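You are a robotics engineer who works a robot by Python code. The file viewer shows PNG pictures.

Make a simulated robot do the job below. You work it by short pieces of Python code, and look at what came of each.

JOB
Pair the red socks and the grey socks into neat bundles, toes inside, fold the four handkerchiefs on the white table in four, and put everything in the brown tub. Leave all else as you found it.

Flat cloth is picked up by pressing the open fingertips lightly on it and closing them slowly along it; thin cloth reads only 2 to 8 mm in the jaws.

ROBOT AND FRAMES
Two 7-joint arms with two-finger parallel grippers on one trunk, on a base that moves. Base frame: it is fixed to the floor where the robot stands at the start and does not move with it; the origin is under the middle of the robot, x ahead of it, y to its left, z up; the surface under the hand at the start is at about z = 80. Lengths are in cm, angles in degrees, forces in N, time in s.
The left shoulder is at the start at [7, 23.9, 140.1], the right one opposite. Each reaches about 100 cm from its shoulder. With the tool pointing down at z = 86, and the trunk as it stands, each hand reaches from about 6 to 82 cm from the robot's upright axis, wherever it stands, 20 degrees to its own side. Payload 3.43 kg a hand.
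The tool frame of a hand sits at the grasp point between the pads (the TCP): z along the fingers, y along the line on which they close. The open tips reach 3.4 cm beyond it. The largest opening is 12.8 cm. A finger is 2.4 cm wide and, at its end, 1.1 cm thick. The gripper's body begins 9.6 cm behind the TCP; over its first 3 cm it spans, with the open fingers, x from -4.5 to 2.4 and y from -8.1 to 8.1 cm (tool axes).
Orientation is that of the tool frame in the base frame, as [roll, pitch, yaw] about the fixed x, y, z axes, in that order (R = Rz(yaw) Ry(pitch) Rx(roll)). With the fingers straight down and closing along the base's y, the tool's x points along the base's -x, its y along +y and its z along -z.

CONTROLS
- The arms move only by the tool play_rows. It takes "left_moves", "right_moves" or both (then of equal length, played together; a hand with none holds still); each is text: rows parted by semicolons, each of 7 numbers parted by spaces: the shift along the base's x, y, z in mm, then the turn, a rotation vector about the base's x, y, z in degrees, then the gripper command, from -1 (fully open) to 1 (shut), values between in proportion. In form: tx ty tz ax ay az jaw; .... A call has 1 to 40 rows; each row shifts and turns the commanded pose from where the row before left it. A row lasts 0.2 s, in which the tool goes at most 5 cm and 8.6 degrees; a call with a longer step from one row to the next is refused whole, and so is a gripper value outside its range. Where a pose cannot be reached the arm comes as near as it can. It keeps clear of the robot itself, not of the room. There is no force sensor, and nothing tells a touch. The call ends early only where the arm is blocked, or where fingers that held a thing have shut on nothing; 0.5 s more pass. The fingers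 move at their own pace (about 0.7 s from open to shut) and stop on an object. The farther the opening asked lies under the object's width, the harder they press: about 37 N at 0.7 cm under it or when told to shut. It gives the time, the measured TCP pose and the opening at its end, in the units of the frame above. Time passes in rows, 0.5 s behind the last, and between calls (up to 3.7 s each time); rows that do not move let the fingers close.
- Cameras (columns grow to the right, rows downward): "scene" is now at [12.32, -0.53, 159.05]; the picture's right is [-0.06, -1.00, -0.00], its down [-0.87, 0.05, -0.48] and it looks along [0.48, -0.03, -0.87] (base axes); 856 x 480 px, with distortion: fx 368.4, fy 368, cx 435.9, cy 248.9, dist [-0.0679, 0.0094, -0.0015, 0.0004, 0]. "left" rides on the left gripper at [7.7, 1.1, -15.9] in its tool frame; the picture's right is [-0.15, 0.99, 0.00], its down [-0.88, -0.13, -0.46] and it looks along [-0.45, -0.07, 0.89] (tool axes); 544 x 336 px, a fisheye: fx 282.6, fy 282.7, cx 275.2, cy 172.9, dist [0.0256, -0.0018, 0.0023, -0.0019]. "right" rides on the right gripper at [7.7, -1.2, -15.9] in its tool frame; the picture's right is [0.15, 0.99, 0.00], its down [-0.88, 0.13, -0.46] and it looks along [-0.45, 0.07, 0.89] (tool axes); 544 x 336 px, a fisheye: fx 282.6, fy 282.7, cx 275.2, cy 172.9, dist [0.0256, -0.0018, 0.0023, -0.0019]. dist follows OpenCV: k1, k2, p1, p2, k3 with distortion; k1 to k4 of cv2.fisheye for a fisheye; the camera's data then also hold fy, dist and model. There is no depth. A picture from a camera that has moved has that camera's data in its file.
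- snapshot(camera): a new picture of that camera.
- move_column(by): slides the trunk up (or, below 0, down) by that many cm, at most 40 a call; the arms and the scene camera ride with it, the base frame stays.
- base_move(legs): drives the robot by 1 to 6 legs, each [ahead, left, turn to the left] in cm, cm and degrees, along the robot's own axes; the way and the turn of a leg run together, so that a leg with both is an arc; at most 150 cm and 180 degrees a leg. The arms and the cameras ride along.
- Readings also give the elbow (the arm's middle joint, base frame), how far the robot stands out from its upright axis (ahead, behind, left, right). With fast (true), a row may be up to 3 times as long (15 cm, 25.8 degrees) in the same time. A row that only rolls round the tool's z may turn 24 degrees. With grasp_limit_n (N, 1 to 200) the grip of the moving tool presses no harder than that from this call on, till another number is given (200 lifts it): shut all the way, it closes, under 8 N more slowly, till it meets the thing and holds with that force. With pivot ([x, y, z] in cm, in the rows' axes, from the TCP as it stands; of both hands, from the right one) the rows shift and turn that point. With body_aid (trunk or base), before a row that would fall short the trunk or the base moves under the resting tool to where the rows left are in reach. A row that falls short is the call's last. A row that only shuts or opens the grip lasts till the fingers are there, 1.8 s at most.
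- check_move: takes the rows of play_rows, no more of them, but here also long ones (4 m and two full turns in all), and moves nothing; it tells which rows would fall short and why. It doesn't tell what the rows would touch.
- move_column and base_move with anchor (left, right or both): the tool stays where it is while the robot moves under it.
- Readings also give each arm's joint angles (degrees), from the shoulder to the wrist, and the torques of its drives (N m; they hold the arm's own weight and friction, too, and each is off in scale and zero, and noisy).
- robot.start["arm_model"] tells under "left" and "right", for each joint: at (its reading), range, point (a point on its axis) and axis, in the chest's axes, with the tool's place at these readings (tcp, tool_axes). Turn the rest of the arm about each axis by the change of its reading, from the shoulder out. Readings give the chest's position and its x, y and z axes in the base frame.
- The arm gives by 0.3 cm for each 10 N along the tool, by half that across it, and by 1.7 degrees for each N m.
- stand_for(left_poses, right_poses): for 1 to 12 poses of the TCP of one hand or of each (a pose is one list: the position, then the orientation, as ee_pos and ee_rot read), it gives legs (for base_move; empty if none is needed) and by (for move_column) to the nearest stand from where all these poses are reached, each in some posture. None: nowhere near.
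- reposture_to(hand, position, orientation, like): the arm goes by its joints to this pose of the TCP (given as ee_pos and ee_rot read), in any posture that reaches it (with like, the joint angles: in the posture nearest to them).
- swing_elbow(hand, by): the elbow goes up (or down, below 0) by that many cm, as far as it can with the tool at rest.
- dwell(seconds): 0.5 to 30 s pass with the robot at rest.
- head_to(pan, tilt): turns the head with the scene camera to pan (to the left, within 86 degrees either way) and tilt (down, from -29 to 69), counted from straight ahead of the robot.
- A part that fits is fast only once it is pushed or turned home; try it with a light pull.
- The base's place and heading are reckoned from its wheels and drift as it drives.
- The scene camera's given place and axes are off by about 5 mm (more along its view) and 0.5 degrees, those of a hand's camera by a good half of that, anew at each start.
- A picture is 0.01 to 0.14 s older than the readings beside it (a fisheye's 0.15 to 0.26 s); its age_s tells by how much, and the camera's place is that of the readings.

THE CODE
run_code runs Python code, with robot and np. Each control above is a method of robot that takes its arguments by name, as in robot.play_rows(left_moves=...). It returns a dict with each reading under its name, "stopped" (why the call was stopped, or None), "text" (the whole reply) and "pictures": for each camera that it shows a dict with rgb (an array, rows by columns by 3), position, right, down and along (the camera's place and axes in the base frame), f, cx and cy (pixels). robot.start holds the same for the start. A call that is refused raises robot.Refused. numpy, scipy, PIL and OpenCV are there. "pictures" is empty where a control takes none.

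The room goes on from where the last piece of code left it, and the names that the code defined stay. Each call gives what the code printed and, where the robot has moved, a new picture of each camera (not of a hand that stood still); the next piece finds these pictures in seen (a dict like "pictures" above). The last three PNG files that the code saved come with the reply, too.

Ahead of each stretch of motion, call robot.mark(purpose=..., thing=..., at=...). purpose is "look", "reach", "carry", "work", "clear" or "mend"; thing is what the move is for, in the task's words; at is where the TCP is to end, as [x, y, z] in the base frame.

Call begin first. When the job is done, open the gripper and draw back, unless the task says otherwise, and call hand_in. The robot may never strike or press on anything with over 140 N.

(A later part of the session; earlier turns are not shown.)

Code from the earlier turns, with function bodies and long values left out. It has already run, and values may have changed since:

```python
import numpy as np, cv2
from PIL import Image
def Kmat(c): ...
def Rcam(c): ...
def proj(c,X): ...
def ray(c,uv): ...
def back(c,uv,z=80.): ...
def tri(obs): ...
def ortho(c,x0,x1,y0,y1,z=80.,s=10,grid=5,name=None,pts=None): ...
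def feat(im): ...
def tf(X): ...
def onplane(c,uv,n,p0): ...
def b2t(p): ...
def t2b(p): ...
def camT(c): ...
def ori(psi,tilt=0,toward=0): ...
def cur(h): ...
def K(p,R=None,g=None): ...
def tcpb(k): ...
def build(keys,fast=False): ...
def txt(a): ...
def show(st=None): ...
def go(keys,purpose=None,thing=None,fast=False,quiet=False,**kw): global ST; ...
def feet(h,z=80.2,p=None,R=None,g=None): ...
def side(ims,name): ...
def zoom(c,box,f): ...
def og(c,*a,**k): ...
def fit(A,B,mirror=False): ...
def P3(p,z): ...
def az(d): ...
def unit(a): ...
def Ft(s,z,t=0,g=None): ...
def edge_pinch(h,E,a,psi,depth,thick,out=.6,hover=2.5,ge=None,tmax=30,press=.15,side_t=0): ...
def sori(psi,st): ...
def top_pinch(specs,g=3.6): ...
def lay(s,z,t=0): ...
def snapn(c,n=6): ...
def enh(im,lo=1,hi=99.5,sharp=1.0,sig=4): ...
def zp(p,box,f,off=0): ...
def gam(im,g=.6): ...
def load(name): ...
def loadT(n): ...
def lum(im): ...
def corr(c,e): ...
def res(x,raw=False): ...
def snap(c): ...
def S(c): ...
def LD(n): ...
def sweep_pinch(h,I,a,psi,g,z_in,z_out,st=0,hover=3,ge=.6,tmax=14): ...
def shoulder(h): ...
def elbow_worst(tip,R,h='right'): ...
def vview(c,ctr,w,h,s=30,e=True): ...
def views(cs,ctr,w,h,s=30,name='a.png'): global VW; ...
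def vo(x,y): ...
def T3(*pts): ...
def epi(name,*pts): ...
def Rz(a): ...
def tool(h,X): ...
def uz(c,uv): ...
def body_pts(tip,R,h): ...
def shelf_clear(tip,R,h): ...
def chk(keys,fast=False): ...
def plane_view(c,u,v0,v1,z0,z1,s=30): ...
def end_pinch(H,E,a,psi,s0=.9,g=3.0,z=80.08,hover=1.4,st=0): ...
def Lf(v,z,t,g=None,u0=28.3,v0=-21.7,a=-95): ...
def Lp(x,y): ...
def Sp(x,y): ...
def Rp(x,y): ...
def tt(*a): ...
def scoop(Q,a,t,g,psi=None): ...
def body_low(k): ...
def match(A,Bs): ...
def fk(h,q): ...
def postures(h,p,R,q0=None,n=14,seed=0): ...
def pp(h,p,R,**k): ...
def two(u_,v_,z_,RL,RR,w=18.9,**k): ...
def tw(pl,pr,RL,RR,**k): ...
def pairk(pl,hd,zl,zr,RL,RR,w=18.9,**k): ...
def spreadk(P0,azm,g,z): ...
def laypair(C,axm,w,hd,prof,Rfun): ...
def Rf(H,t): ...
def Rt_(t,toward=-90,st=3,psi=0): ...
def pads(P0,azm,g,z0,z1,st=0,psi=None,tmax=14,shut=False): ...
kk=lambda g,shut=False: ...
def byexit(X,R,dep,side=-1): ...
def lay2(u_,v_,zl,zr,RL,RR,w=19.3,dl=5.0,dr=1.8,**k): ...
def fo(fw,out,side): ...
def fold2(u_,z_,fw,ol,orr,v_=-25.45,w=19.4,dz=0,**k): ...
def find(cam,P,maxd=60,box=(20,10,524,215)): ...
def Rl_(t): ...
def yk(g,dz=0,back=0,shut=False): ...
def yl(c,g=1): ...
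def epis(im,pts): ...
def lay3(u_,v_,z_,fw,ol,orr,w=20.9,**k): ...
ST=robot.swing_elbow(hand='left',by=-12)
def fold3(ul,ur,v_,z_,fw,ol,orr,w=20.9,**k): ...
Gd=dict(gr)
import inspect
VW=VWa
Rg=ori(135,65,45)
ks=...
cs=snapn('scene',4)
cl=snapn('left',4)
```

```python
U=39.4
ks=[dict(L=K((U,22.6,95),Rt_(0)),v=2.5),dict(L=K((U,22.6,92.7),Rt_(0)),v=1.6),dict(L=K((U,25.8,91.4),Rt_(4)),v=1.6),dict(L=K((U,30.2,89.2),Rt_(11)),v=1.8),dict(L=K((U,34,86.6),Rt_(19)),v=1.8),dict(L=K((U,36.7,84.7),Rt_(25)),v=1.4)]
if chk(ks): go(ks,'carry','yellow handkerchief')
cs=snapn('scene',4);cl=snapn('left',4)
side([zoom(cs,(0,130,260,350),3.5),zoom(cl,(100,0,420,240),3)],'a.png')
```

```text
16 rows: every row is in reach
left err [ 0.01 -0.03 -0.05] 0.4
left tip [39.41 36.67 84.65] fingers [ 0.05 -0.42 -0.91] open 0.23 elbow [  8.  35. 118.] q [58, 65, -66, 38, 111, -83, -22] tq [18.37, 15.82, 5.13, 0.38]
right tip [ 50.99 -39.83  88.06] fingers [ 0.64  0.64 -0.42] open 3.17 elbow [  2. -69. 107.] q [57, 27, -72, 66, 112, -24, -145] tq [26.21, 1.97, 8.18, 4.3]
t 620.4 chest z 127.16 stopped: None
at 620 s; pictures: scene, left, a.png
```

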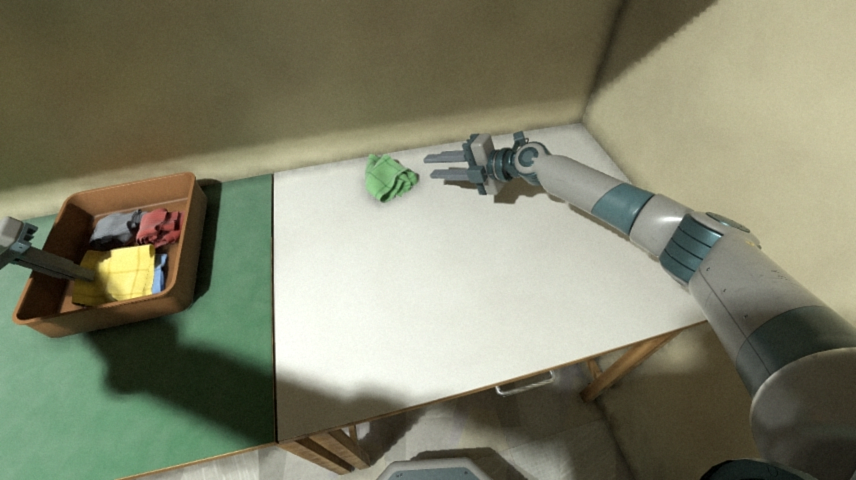

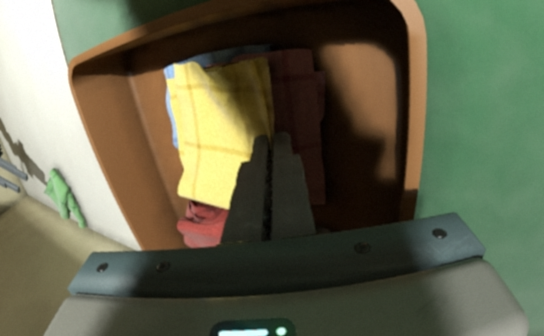

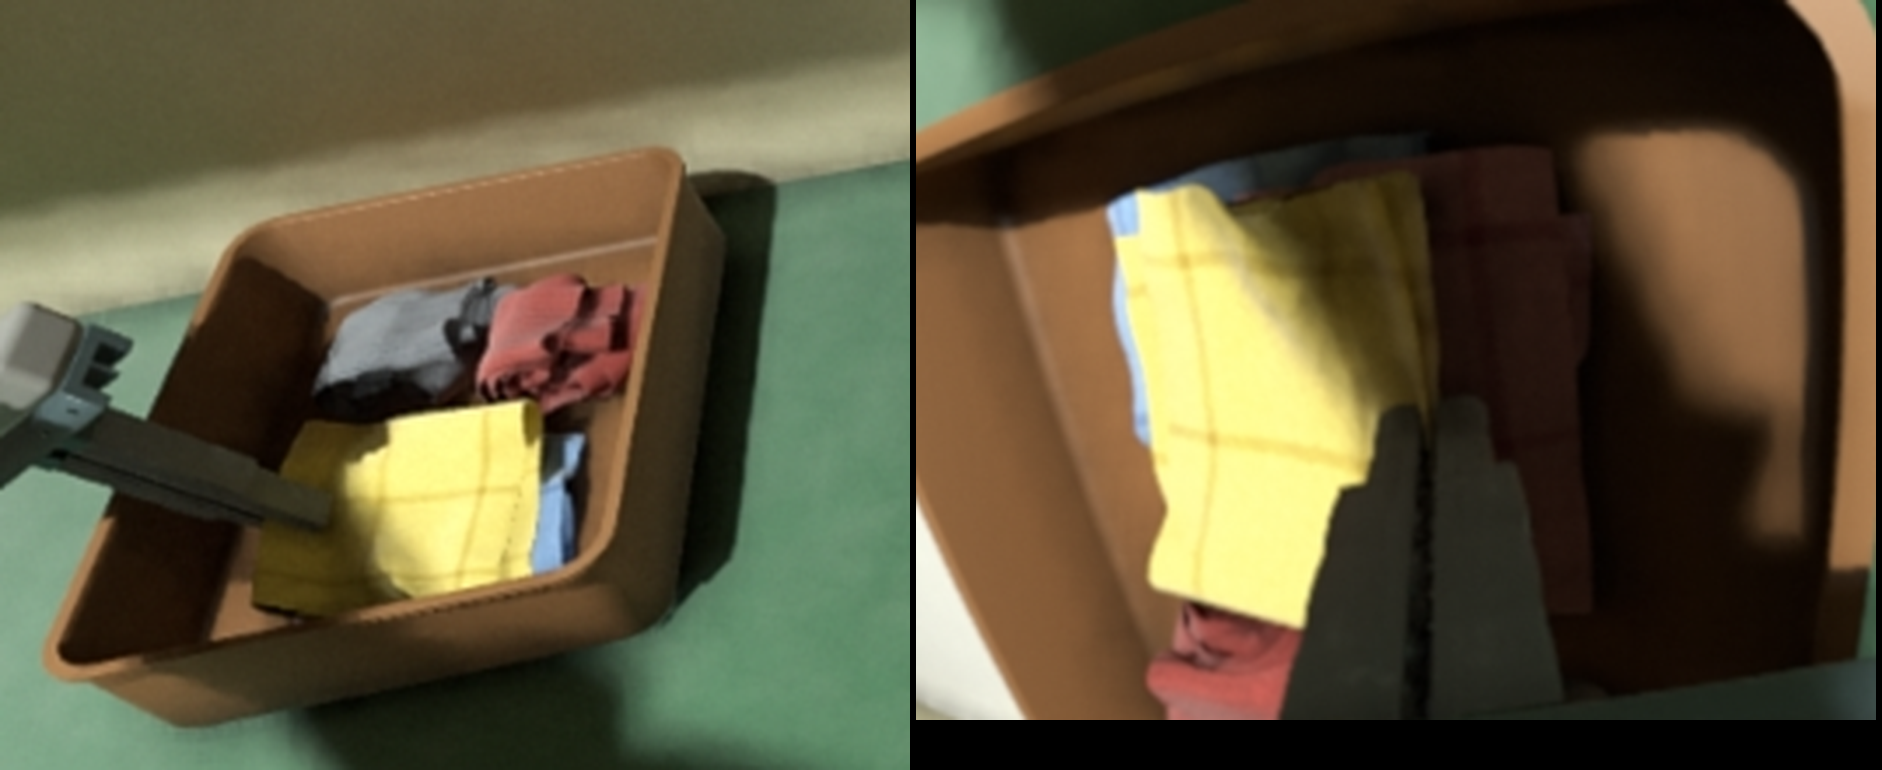

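```python
ks=[dict(L=K((U,37.2,84.4),Rt_(26)),n=1),dict(L=K((U,38.2,84.6),Rt_(26),2.8),n=3),dict(L=K((U,40.2,86.2),Rt_(24),2.8),n=2),dict(L=K((U-.5,41,90),Rt_(18),2.8),v=2.5),dict(L=K((U-2,37,96),Rt_(4),3),v=3)]
if chk(ks): go(ks,'clear','yellow handkerchief')
cs=snapn('scene',4);cl=snapn('left',6)
side([zoom(cs,(0,130,260,350),3.5),zoom(cl,(100,0,420,240),3)],'a.png')
```

```text
11 rows: every row is in reach
left err [-0.03 -0.08 -0.02] 0.7
left tip [37.37 36.92 95.98] fingers [ 0.06 -0.08 -1.  ] open 2.83 elbow [  1.  40. 124.] q [71, 79, -72, 75, 91, -84, 7] tq [14.18, 9.16, 7.95, 0.08]
right tip [ 50.99 -39.82  88.05] fingers [ 0.64  0.64 -0.42] open 3.17 elbow [  2. -69. 107.] q [57, 27, -72, 66, 112, -24, -145] tq [26.66, 1.42, 8.2, 3.74]
t 623.9 chest z 127.1 stopped: None
at 624 s; pictures: scene, left, a.png
```

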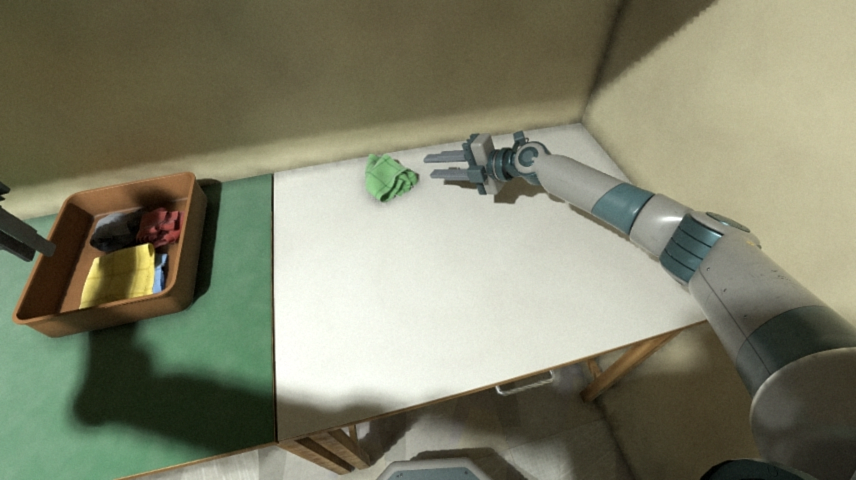

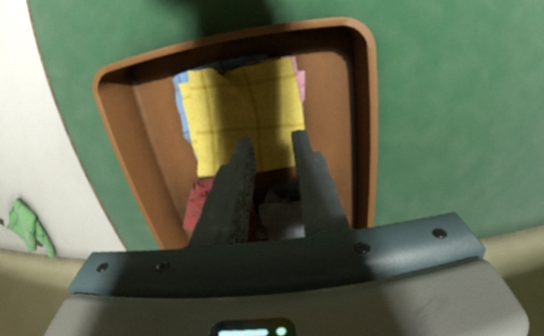

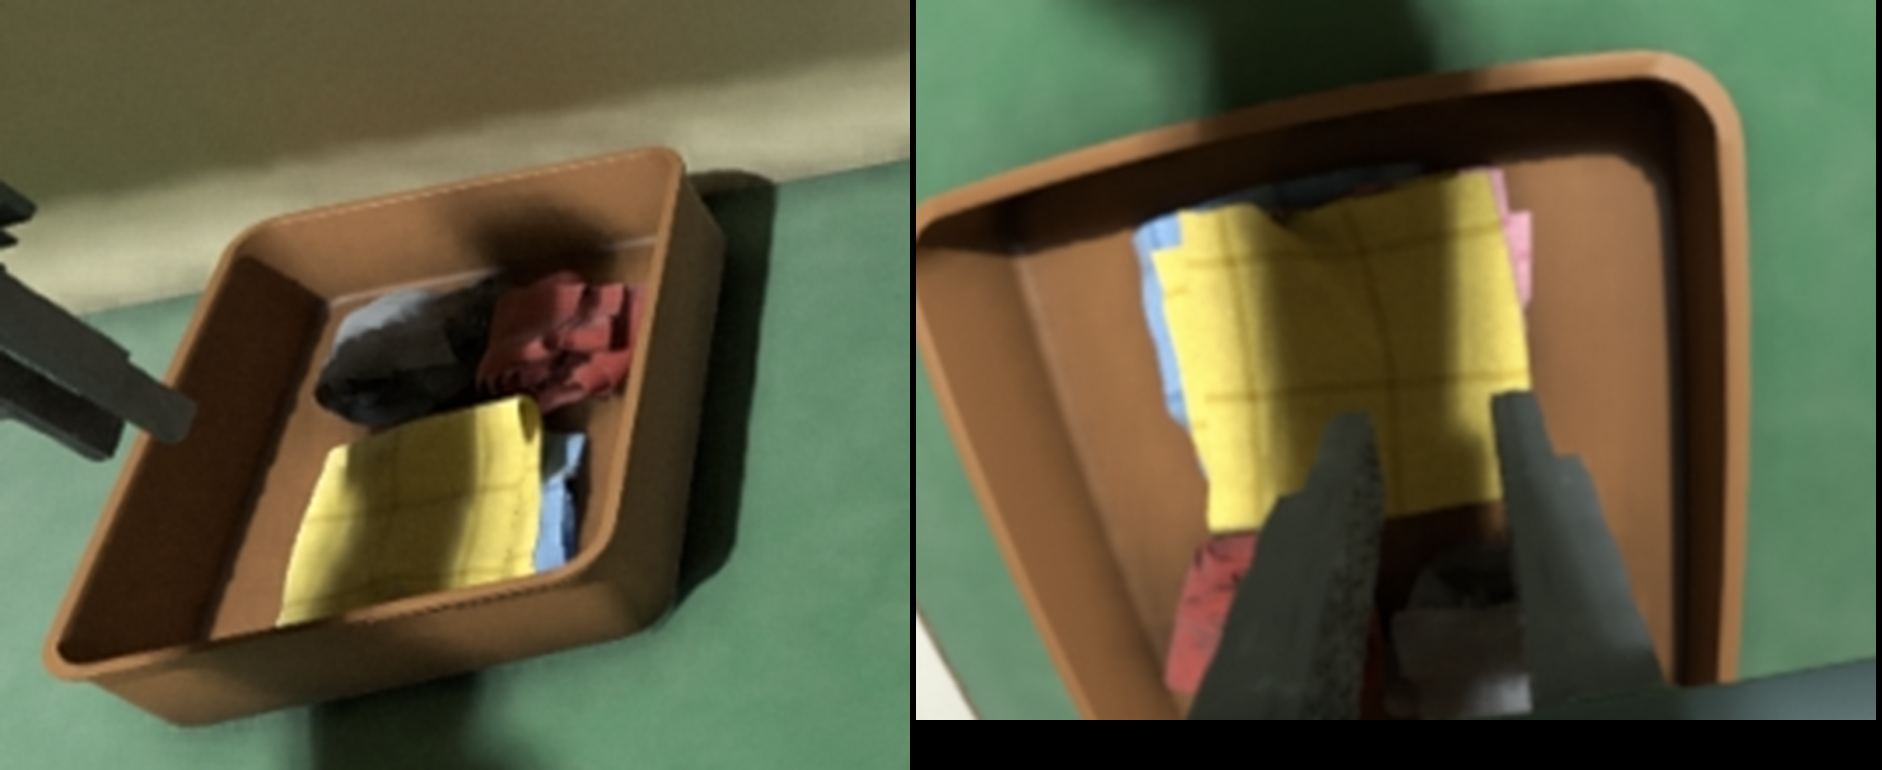

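```python
cY=(cs,cl)
views([cs,cl,],(39,31,83),22,22,s=36,name='a.png');VWy=VW
cr=snapn('right',8)
views([cr,Gd['724_right'],Gd['743_left']],(55.5,-34.5,84),11,11,s=50,name='b.png');VWg=VW
```

```text
at 624 s; pictures: a.png, b.png
```

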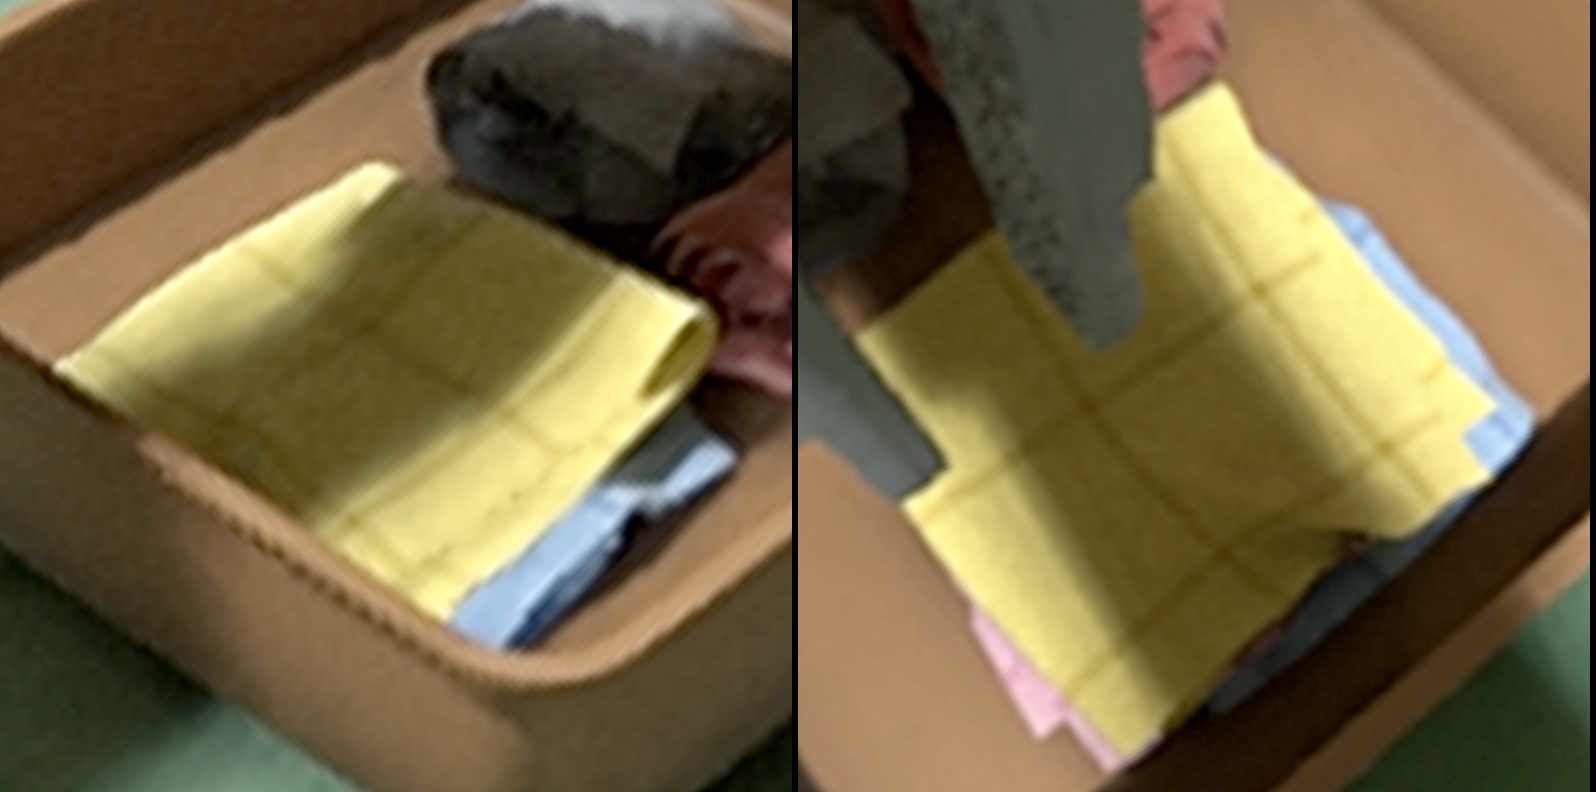

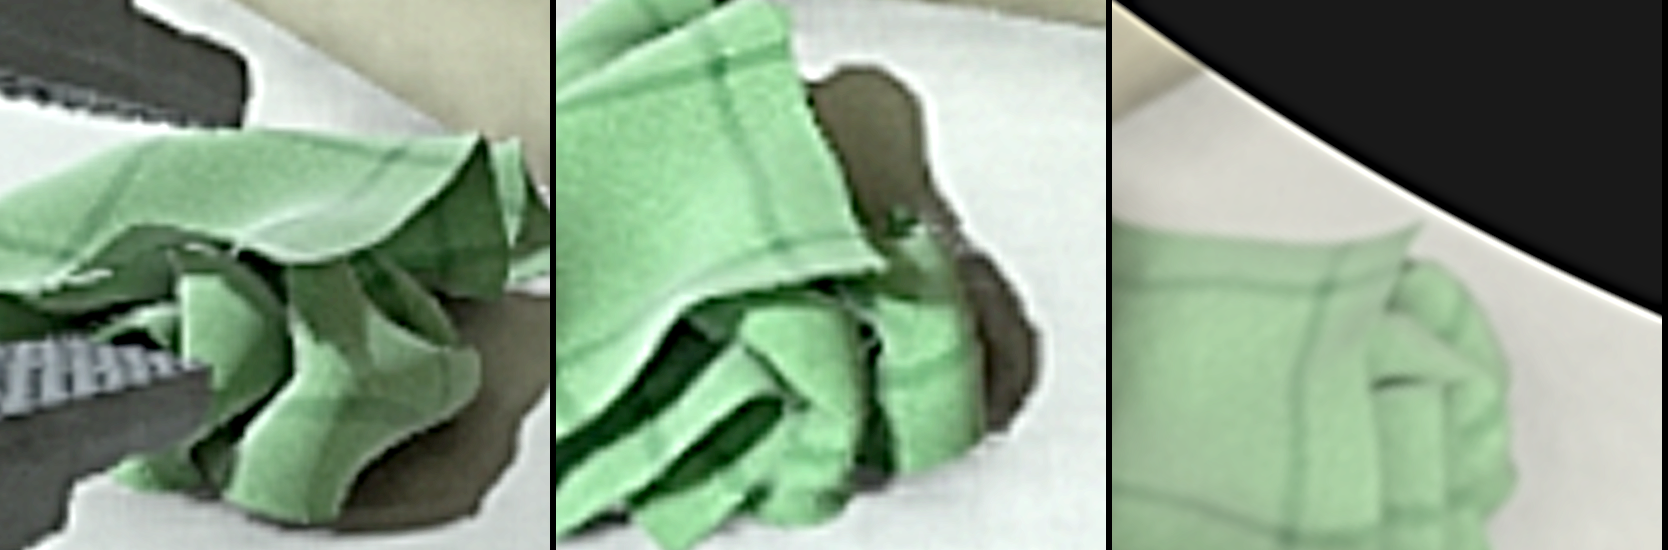

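```python
VW=VWy
print('yellow centre cross');T3((368,328),(1090,405))
print('yellow right cross');T3((510,412),(1258,290))
print('yellow far-left');T3((378,163),(858,338))
print('yellow near-left');T3((57,368),(1125,755))
print('yellow far-right');T3((712,310),(1222,83))
VW=VWg
print('green corner');Xg=T3((318,264),(884,270),(1424,224))
print('cross');T3((305,215),(777,243),(1330,290))
print('lump1');T3((200,277),(790,310),(1410,345))
print('far fold');T3((484,138),(770,8))
print('lump2 tip');T3((478,352),(925,232))
match([(250,246),(200,232),(160,228)],[(884,270),(800,280),(700,300),(650,345)])
match([(350,257),(390,232),(430,195)],[(884,270),(850,230),(830,160),(800,90)])
```

```text
yellow centre cross
[40.5 33.5 83.2] [0.2, 0.4]
yellow right cross
[40.1 27.7 83.7] [0.1, 0.2]
yellow far-left
[45.2 37.5 84.7] [1.1, 2.0]
yellow near-left
[32.7 38.3 83.5] [1.2, 2.0]
yellow far-right
[45.2 25.  85.8] [0.3, 0.6]
green corner
[ 55.6 -35.7  84.6] [2.6, 1.6, 0.7]
cross
[ 56.3 -33.3  84.2] [6.0, 2.4, 3.1]
lump1
[ 54.3 -33.7  83.7] [1.4, 2.7, 3.0]
far fold
[ 62.5 -31.4  84.6] [0.3, 0.2]
lump2 tip
[ 59.5 -35.7  81.6] [2.0, 1.6]
(250, 246) [846. 275.] [ 54.72 -34.98  85.02] 0.2
(200, 232) [773. 285.] [ 54.26 -33.64  84.84] 0.1
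(160, 228) [709. 298.] [ 53.9  -32.45  84.52] 0.24
(350, 257) [845. 211.] [ 57.31 -34.35  83.94] 0.24
(390, 232) [830. 160.] [ 58.65 -33.71  83.96] 0.37
(430, 195) [803.  96.] [ 60.27 -32.71  84.11] 0.28
at 624 s; pictures: none, as the robot has not moved
```

```python
match([(288,270),(289,300),(292,340),(280,400),(230,490)],[(820,280),(850,295),(878,315),(890,390),(900,470)])
match([(345,265),(360,310),(375,345)],[(860,270),(880,285),(900,295),(935,300)])
d=unit(45);l=unit(135)
for P in[(54.3,-33.7,83.7),(56.3,-33.3,84.2),(57.3,-34.35,84),(54.26,-33.64,84.8)]:
    q=np.array(P[:2])-[55.6,-35.65];print(P,round(q@d,2),round(q@l,2))
```

```text
(288, 270) [820. 280.] [ 55.77 -34.25  83.78] 3.51
(289, 300) [825. 283.] [ 55.93 -34.28  83.22] 0.0
(292, 340) [879. 322.] [ 55.34 -35.54  83.06] 0.48
(280, 400) [887. 370.] [ 54.98 -35.8   81.95] 0.24
(230, 490) [900. 470.] [ 53.55 -36.43  80.62] 0.24
(345, 265) [860. 270.] [ 56.47 -34.98  83.86] 8.04
(360, 310) [860. 270.] [ 57.15 -34.78  82.75] 4.01
(375, 345) [860. 270.] [ 57.76 -34.62  81.8 ] 1.22
(54.3, -33.7, 83.7) 0.46 2.3
(56.3, -33.3, 84.2) 2.16 1.17
(57.3, -34.35, 84) 2.12 -0.28
(54.26, -33.64, 84.8) 0.47 2.37
at 624 s; pictures: none, as the robot has not moved
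```

```python
Xg=np.array([55.6,-35.65,84.7]);gg=2.4
def tipg(al,z,g=gg): return P3(Xg[:2]+d*al+l*.45,z)-Rg[:,1]*g/2
print(tipg(-1.3,84.45),tipg(2,84.15),body_low(K(tipg(2,84.15),Rg,gg)))
ks=[dict(L=K((33,22,99),ori(-25,16,-90),3.2),v=4.5),
    dict(L=K((27.5,-1,99.5),ori(-62,46,-90),3.6),R=K(tipg(-4.5,85.9),Rg,2.8),v=4.5),
    dict(L=K((23,-24,97),ori(-90,74,-90),4),R=K(tipg(-1.3,84.45),Rg,gg),v=4)]
print(chk(ks))
for k in ks: pp('left',k['L'][0],k['L'][1])
```

```text
[ 54.72116662 -35.89243728  85.53756934] [ 57.054619   -33.5589849   85.23756934] 83.39051367207621
right elbow at worst v [-66.8, -62.8]
16 rows: every row is in reach
True
left [33. 22. 99.]
    [  3.  35. 110.] [30, 60, -3, 93, 79, -113, -1]
    [  1.  40. 122.] [54, 78, -50, 93, 98, -89, 0]
    [  2.  39. 134.] [132, 75, -147, 93, 116, -68, -7]
left [27.5 -1.  99.5]
    [ 2. 27. 98.] [20, 41, 8, 112, 91, -104, -18]
    [  1.  38. 114.] [29, 70, -28, 112, 109, -68, -24]
    [  3.  39. 130.] [112, 75, -131, 112, 134, -43, -43]
left [ 23. -24.  97.]
    [-5.  4. 86.] [12, 5, 9, 116, 79, -97, -52]
    [  3.  29. 102.] [27, 50, -43, 116, 107, -38, -55]
    [ 10.  32. 114.] [58, 59, -87, 116, 145, -18, -86]
at 624 s; pictures: scene
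```

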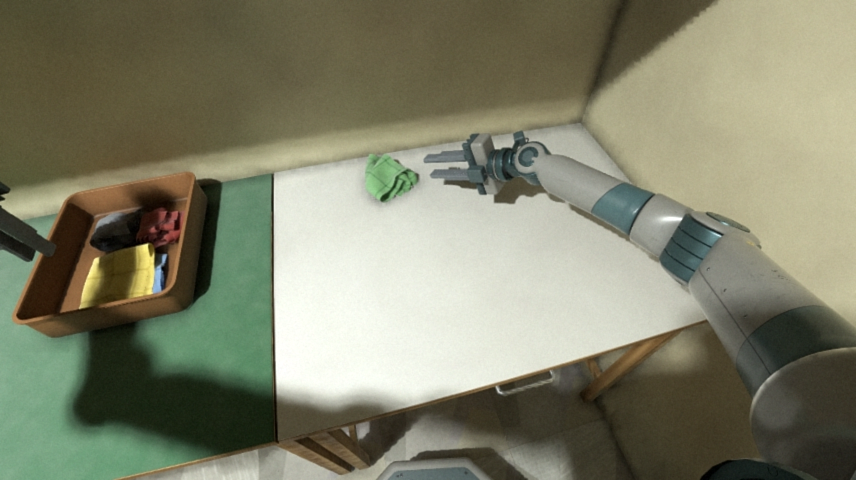

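```python
go(ks,'reach','green handkerchief',who='right')
cs=snapn('scene',4);cr=snapn('right',8);cl=snapn('left',4)
views([cr,cs,cl],(55.5,-35,84.5),11,11,s=50,name='b.png')
```

```text
left err [ 0.02  0.01 -0.03] 0.3
right err [-0.07  0.02 -0.01] 0.4
left tip [ 23.02 -23.99  96.97] fingers [ 0.   -0.96 -0.28] open 4.05 elbow [  7.  32. 108.] q [40, 57, -63, 117, 120, -26, -64] tq [15.8, 10.97, 8.26, 4.59]
right tip [ 54.65 -35.87  85.53] fingers [ 0.64  0.64 -0.42] open 2.58 elbow [  5. -62. 105.] q [57, 17, -69, 53, 115, -26, -153] tq [28.18, -0.04, 6.74, 4.26]
t 628.5 chest z 127.1 stopped: None
at 628 s; pictures: scene, right, left, b.png
```

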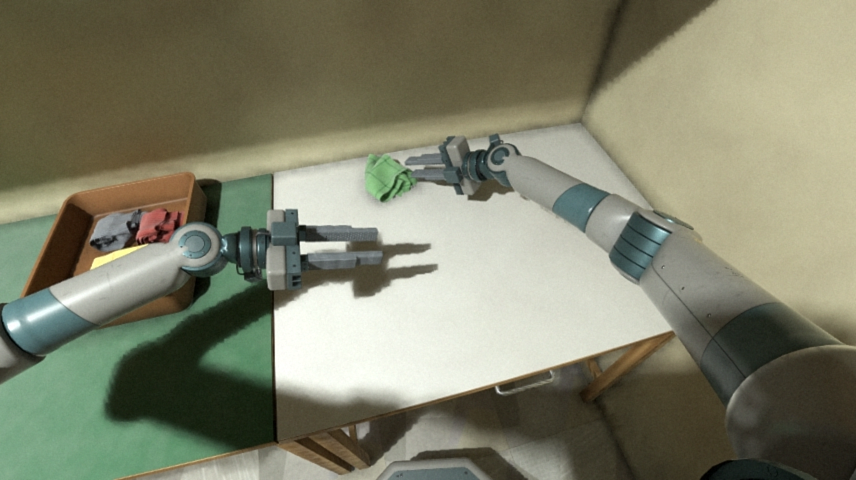

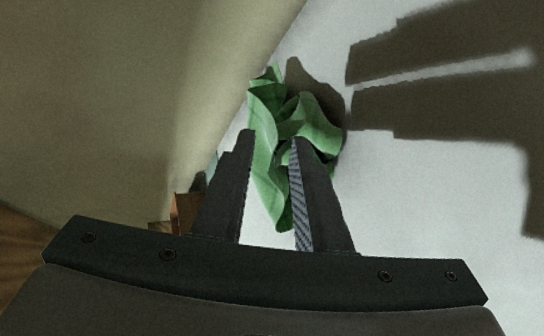

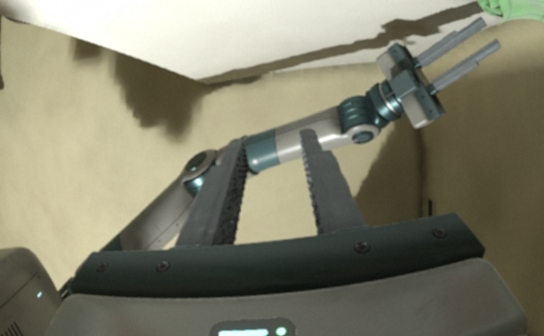

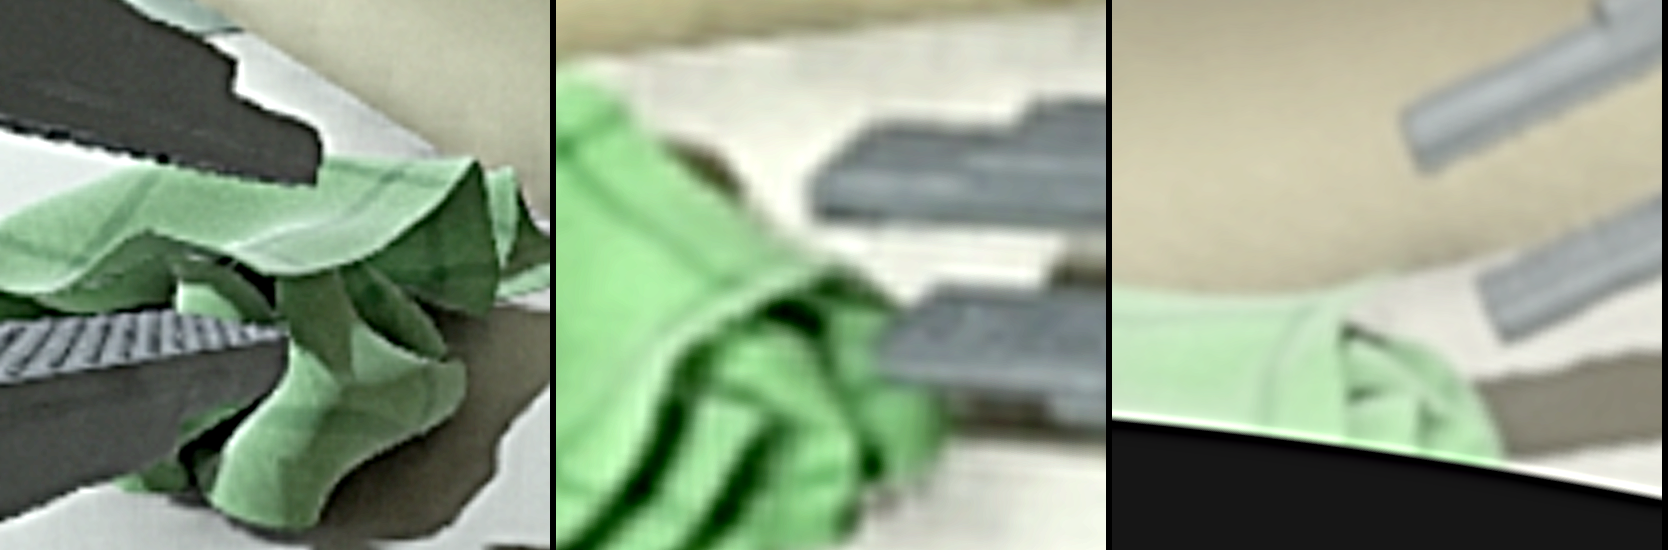

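```python
p,R=cur('right');g=ST['right_opening']
def onplane(x,y,P0,n):
    c,px=vo(x,y);r=ray(c,px) if 'ray' in globals() else None
    o=c['position'];return o+r*((P0-o)@n)/(r@n)
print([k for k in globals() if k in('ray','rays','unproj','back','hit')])
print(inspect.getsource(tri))
```

```text
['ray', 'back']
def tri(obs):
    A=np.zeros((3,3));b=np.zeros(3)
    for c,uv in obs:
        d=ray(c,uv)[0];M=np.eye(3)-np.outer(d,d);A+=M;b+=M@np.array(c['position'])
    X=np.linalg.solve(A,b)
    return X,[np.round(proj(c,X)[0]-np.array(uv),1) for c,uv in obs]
at 628 s; pictures: none, as the robot has not moved
```

```python
def onplane(x,y,P0,n):
    c,px=vo(x,y);r=ray(c,px)[0];o=np.array(c['position']);P0=np.array(P0,float);n=np.array(n,float);return o+r*((P0-o)@n)/(r@n)
d3=P3(d,0)
print('corner',np.round(onplane(292,277,Xg,d3),2))
pe=p+R[:,1]*g/2
print('pad edge nominal',np.round(pe,2),'seen',np.round(onplane(274,322,pe,d3),2),np.round(onplane(288,340,pe,d3),2))
pe2=p-R[:,1]*g/2
print('upper nominal',np.round(pe2,2),'seen',np.round(onplane(318,184,pe2,d3),2))
T3((292,277),(838,268),(1380,290))
```

```text
corner [ 55.59 -35.64  84.73]
pad edge nominal [ 54.26 -36.25  84.36] seen [ 54.74 -36.73  84.48] [ 54.94 -36.93  84.16]
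upper nominal [ 55.04 -35.5   86.7 ] seen [ 55.81 -36.27  86.88]
[ 55.8 -35.1  84.3] [1.7, 0.4, 1.2]
at 628 s; pictures: none, as the robot has not moved
```

```python
a=tipg(2.1,84.2,2.58)
go([dict(R=K(tipg(0.3,84.3,2.58),Rg),v=1),dict(R=K(a,Rg),v=1)],'reach','green handkerchief')
cr=snapn('right',6);cs=snapn('scene',4);cl=snapn('left',4)
views([cr,cs,cl],(55.5,-35,84.5),11,11,s=50,name='b.png')
```

```text
right err [-0.01  0.02 -0.04] 0.5
left tip [ 23.06 -23.97  96.98] fingers [ 0.   -0.96 -0.28] open 4.05 elbow [  7.  32. 108.] q [40, 57, -63, 117, 119, -26, -64] tq [16.69, 10.15, 7.32, 4.64]
right tip [ 57.14 -33.44  85.33] fingers [ 0.64  0.64 -0.43] open 2.58 elbow [  8. -58. 106.] q [58, 11, -66, 43, 115, -29, -158] tq [28.96, -2.09, 5.56, 4.34]
t 629.8 chest z 127.1 stopped: None
at 630 s; pictures: scene, right, b.png
```

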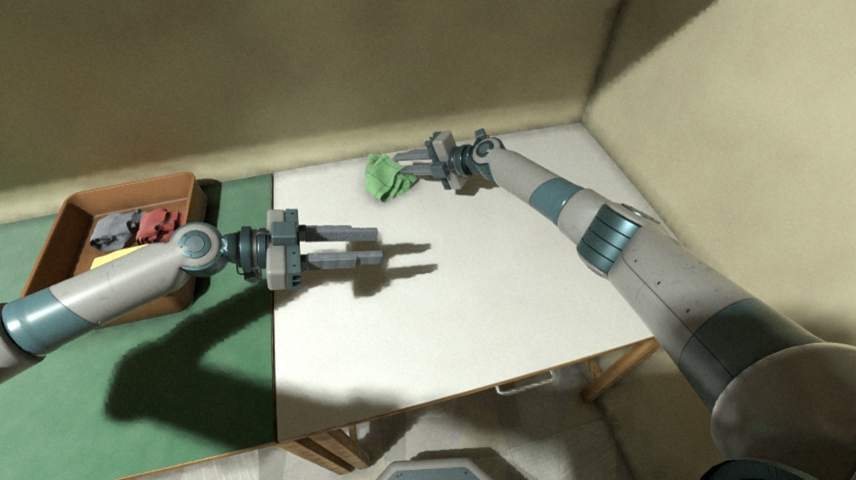

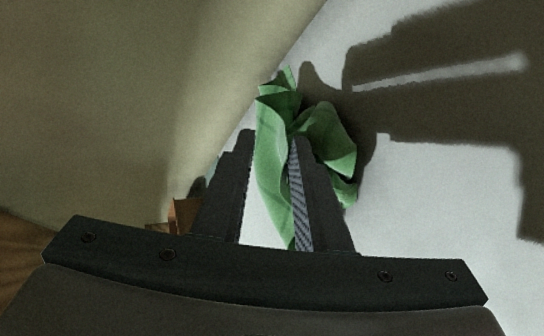

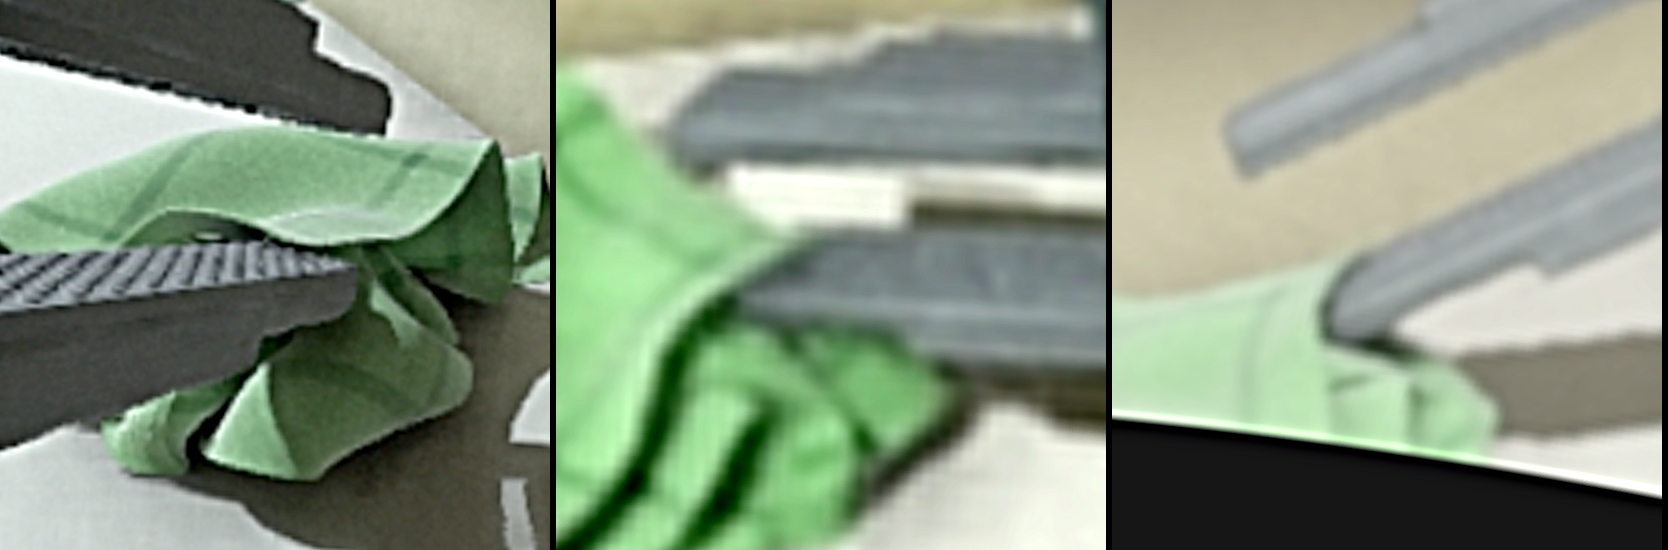

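```python
p,R=cur('right');g=ST['right_opening'];pe=p+R[:,1]*g/2
def intool(X): return np.round(R.T@(X-pe),2)
X=T3((305,243),(812,232),(1378,250));print(intool(X))
for q in[(265,228),(280,238),(305,243),(340,245),(380,241)]:
    print(q,intool(onplane(*q,pe-R[:,1]*.12,R[:,1])))
print('pad corners',intool(onplane(356,264,pe,R[:,1])),intool(onplane(268,240,pe,R[:,1])))
views([cr,cs,cl],(56.5,-34.2,84.7),6,6,s=92,name='b.png')
```

```text
[ 56.  -34.9  85.1] [1.8, 0.9, 2.0]
[ 0.25 -0.26 -1.53]
(265, 228) [-1.95 -0.12  1.57]
(280, 238) [-0.92 -0.12  0.17]
(305, 243) [-0.38 -0.12  0.34]
(340, 245) [-0.04 -0.12  1.66]
(380, 241) [-0.19 -0.12  5.09]
pad corners [ 1.07  0.   -0.26] [-1.25  0.    0.31]
at 630 s; pictures: b.png
```

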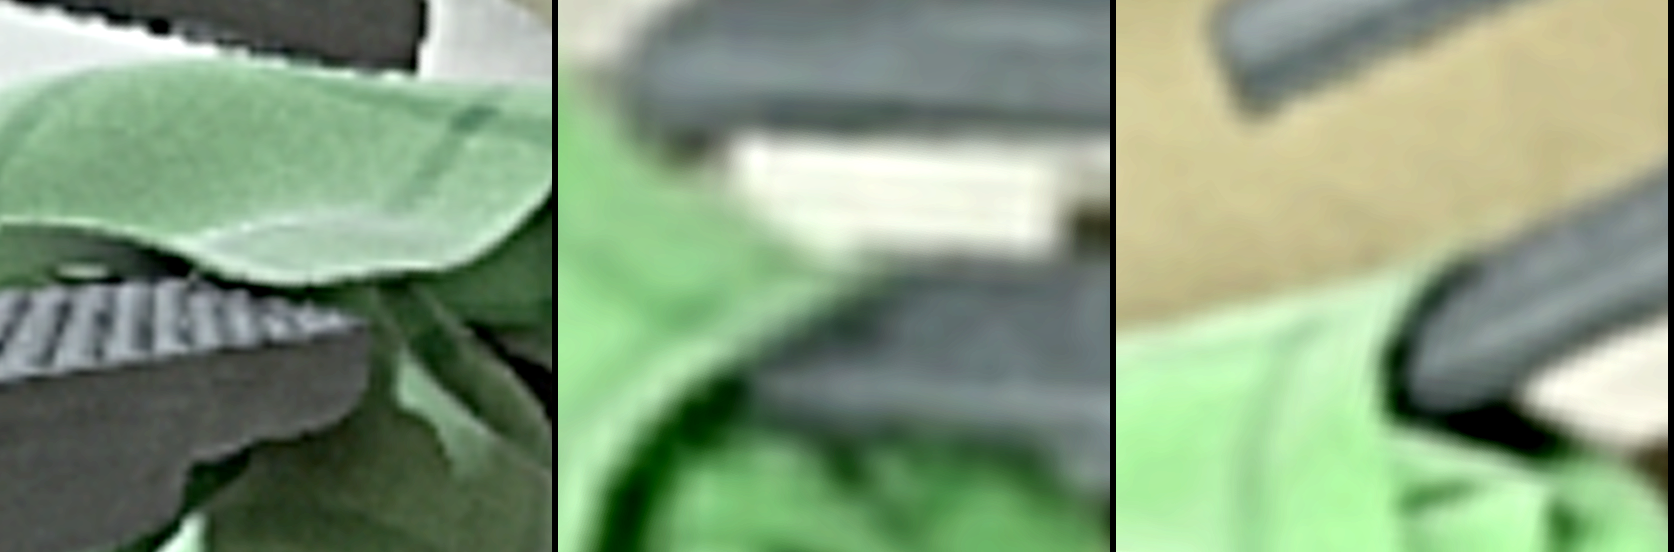

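```python
X=T3((290,284),(868,258),(1462,247));print(intool(X))
im=Image.fromarray(zoom(cr,(230,50,380,230),5));from PIL import ImageDraw
dr=ImageDraw.Draw(im)
for P in[(62.5,-31.4,84.6),(55.6,-35.65,84.7),(53.55,-36.43,80.62),(59.5,-35.7,81.6),(54.26,-33.64,84.6),(56.3,-33.3,84.2),pe,pe-R[:,2]*2-R[:,1]*.3,pe-R[:,2]*1-R[:,1]*.3]:
    x,y=(proj(cr,np.array([P],float))[0]+.5-[230,50])*5;dr.ellipse((x-4,y-4,x+4,y+4),outline='red')
im.save('a.png')
side([og(cs,45,70,-45,-20,z=84.5,s=30),og(cY[0],45,70,-45,-20,z=84.5,s=30)],'b.png')
```

```text
[ 56.3 -34.8  85. ] [1.7, 0.9, 1.5]
[ 0.35 -0.31 -1.22]
at 630 s; pictures: a.png, b.png
```

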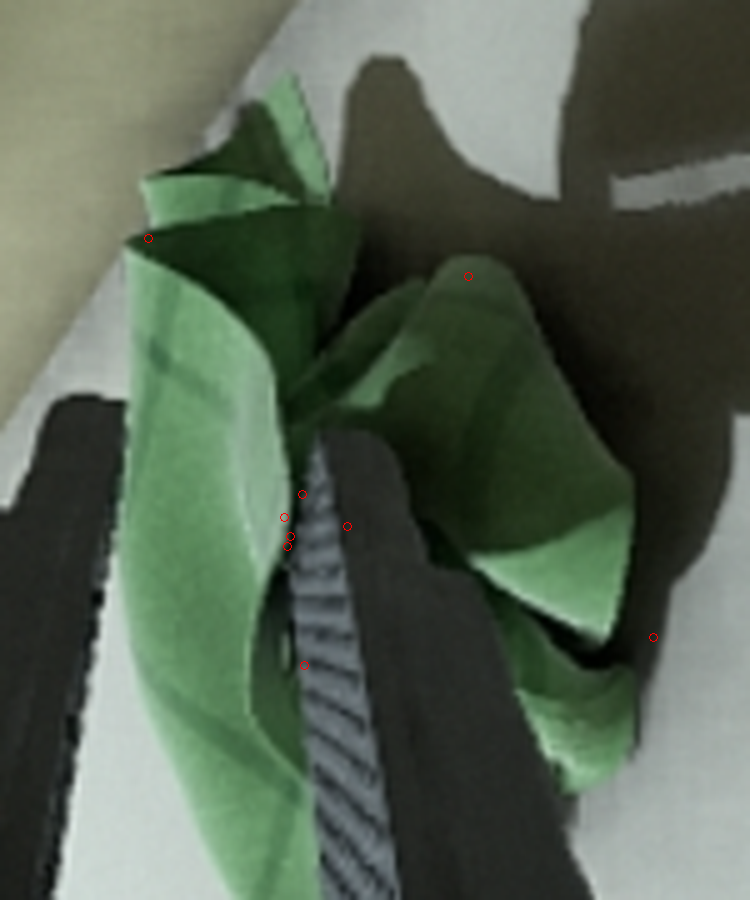

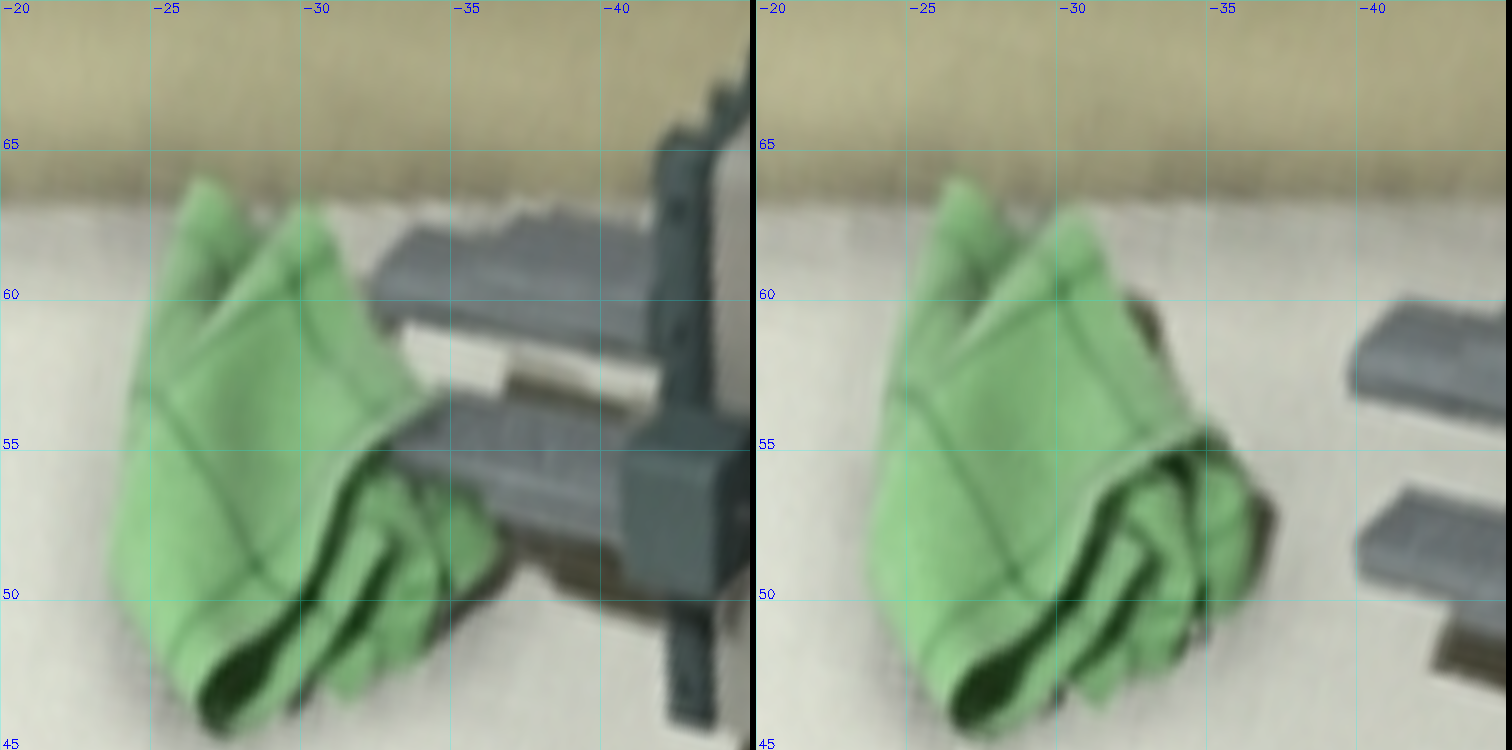

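```python
p,R=cur('right');a=p+P3(unit(50)*1.15,.12)
go([dict(R=K(a,Rg),n=2)],'reach','green handkerchief',quiet=True)
cr=snapn('right',6);cs=snapn('scene',4);cl=snapn('left',4)
views([cr,cs,cl],(56.9,-33.7,84.7),6,6,s=92,name='b.png')
```

```text
at 631 s; pictures: scene, right, b.png
```

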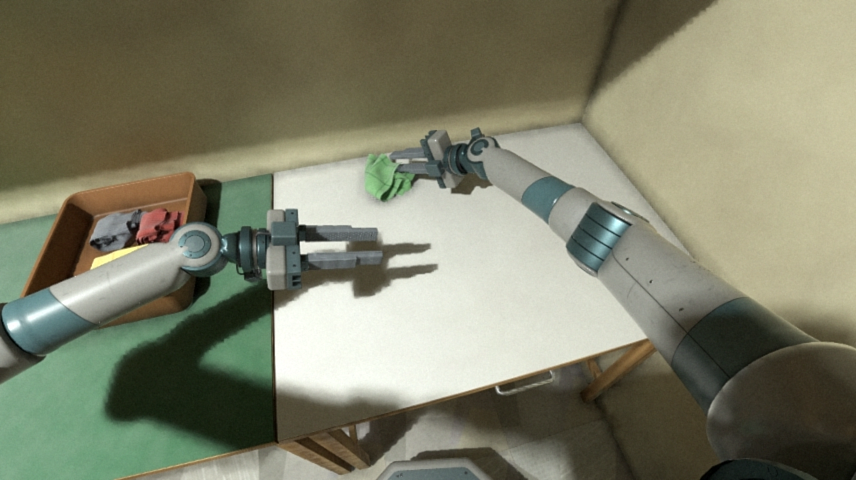

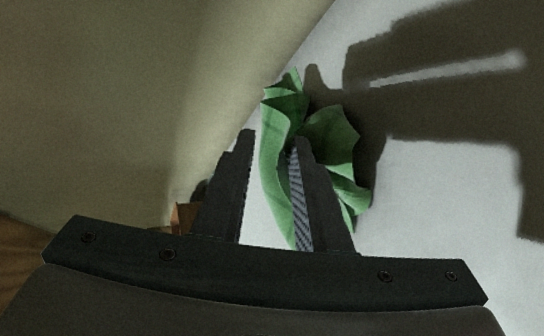

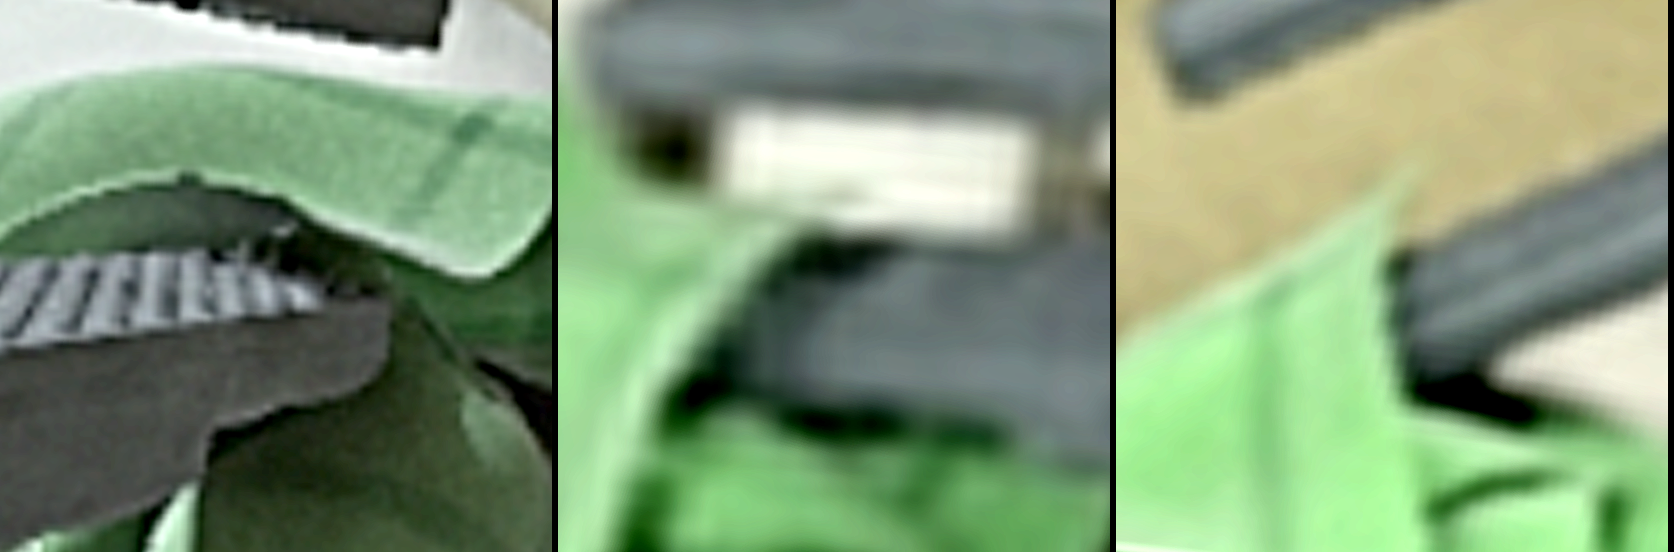

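```python
p,R=cur('right');g=ST['right_opening'];pe=p+R[:,1]*g/2
for q in[(250,188),(290,203),(330,222)]:
    X=T3(q,(872,190),(1428,155));print(intool(X))
X=T3((872,190),(1428,155));print(intool(X))
print('pad near corner by scene+left');X=T3((745,375),(1418,378));print(intool(X))
side([og(cs,45,70,-45,-20,z=84.5,s=30)],'b.png')
```

```text
[ 56.6 -34.   86. ] [1.5, 0.3, 0.5]
[ 0.08 -1.01 -2.11]
[ 56.9 -34.2  85.9] [1.1, 0.3, 0.5]
[ 0.38 -0.92 -1.97]
[ 57.2 -34.3  85.7] [2.3, 0.8, 1.3]
[ 0.7  -0.82 -1.82]
[ 56.7 -34.1  86. ] [0.0, 0.0]
[ 0.23 -1.   -2.04]
pad near corner by scene+left
[ 55.7 -32.7  84.1] [1.0, 1.9]
[-1.5   0.59 -1.02]
at 631 s; pictures: b.png
```

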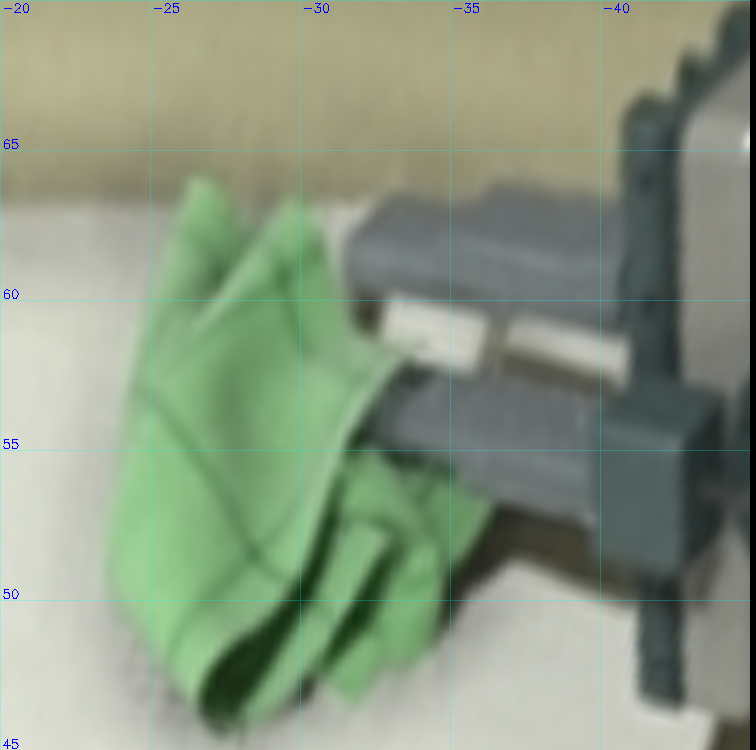

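```python
a=p+R[:,1]*.45+R[:,2]*.15
go([dict(R=K(a,Rg,0),n=4),dict(n=1)],'reach','green handkerchief')
cr=snapn('right',6);cs=snapn('scene',4);cl=snapn('left',4)
views([cr,cs,cl],(56.9,-33.7,84.7),8,8,s=68,name='b.png')
```

```text
right err [-0.04 -0.11  0.1 ] 0.2
left tip [ 23.07 -23.96  96.99] fingers [ 0.   -0.96 -0.28] open 4.05 elbow [  7.  32. 108.] q [40, 57, -63, 117, 120, -26, -64] tq [17.29, 10.46, 8.39, 4.6]
right tip [ 57.9  -32.69  85.03] fingers [ 0.64  0.64 -0.42] open 0.16 elbow [  8. -56. 106.] q [58, 8, -64, 39, 116, -30, -161] tq [28.39, -1.83, 5.09, 5.27]
t 632.6 chest z 127.1 stopped: None
at 633 s; pictures: scene, right, b.png
```

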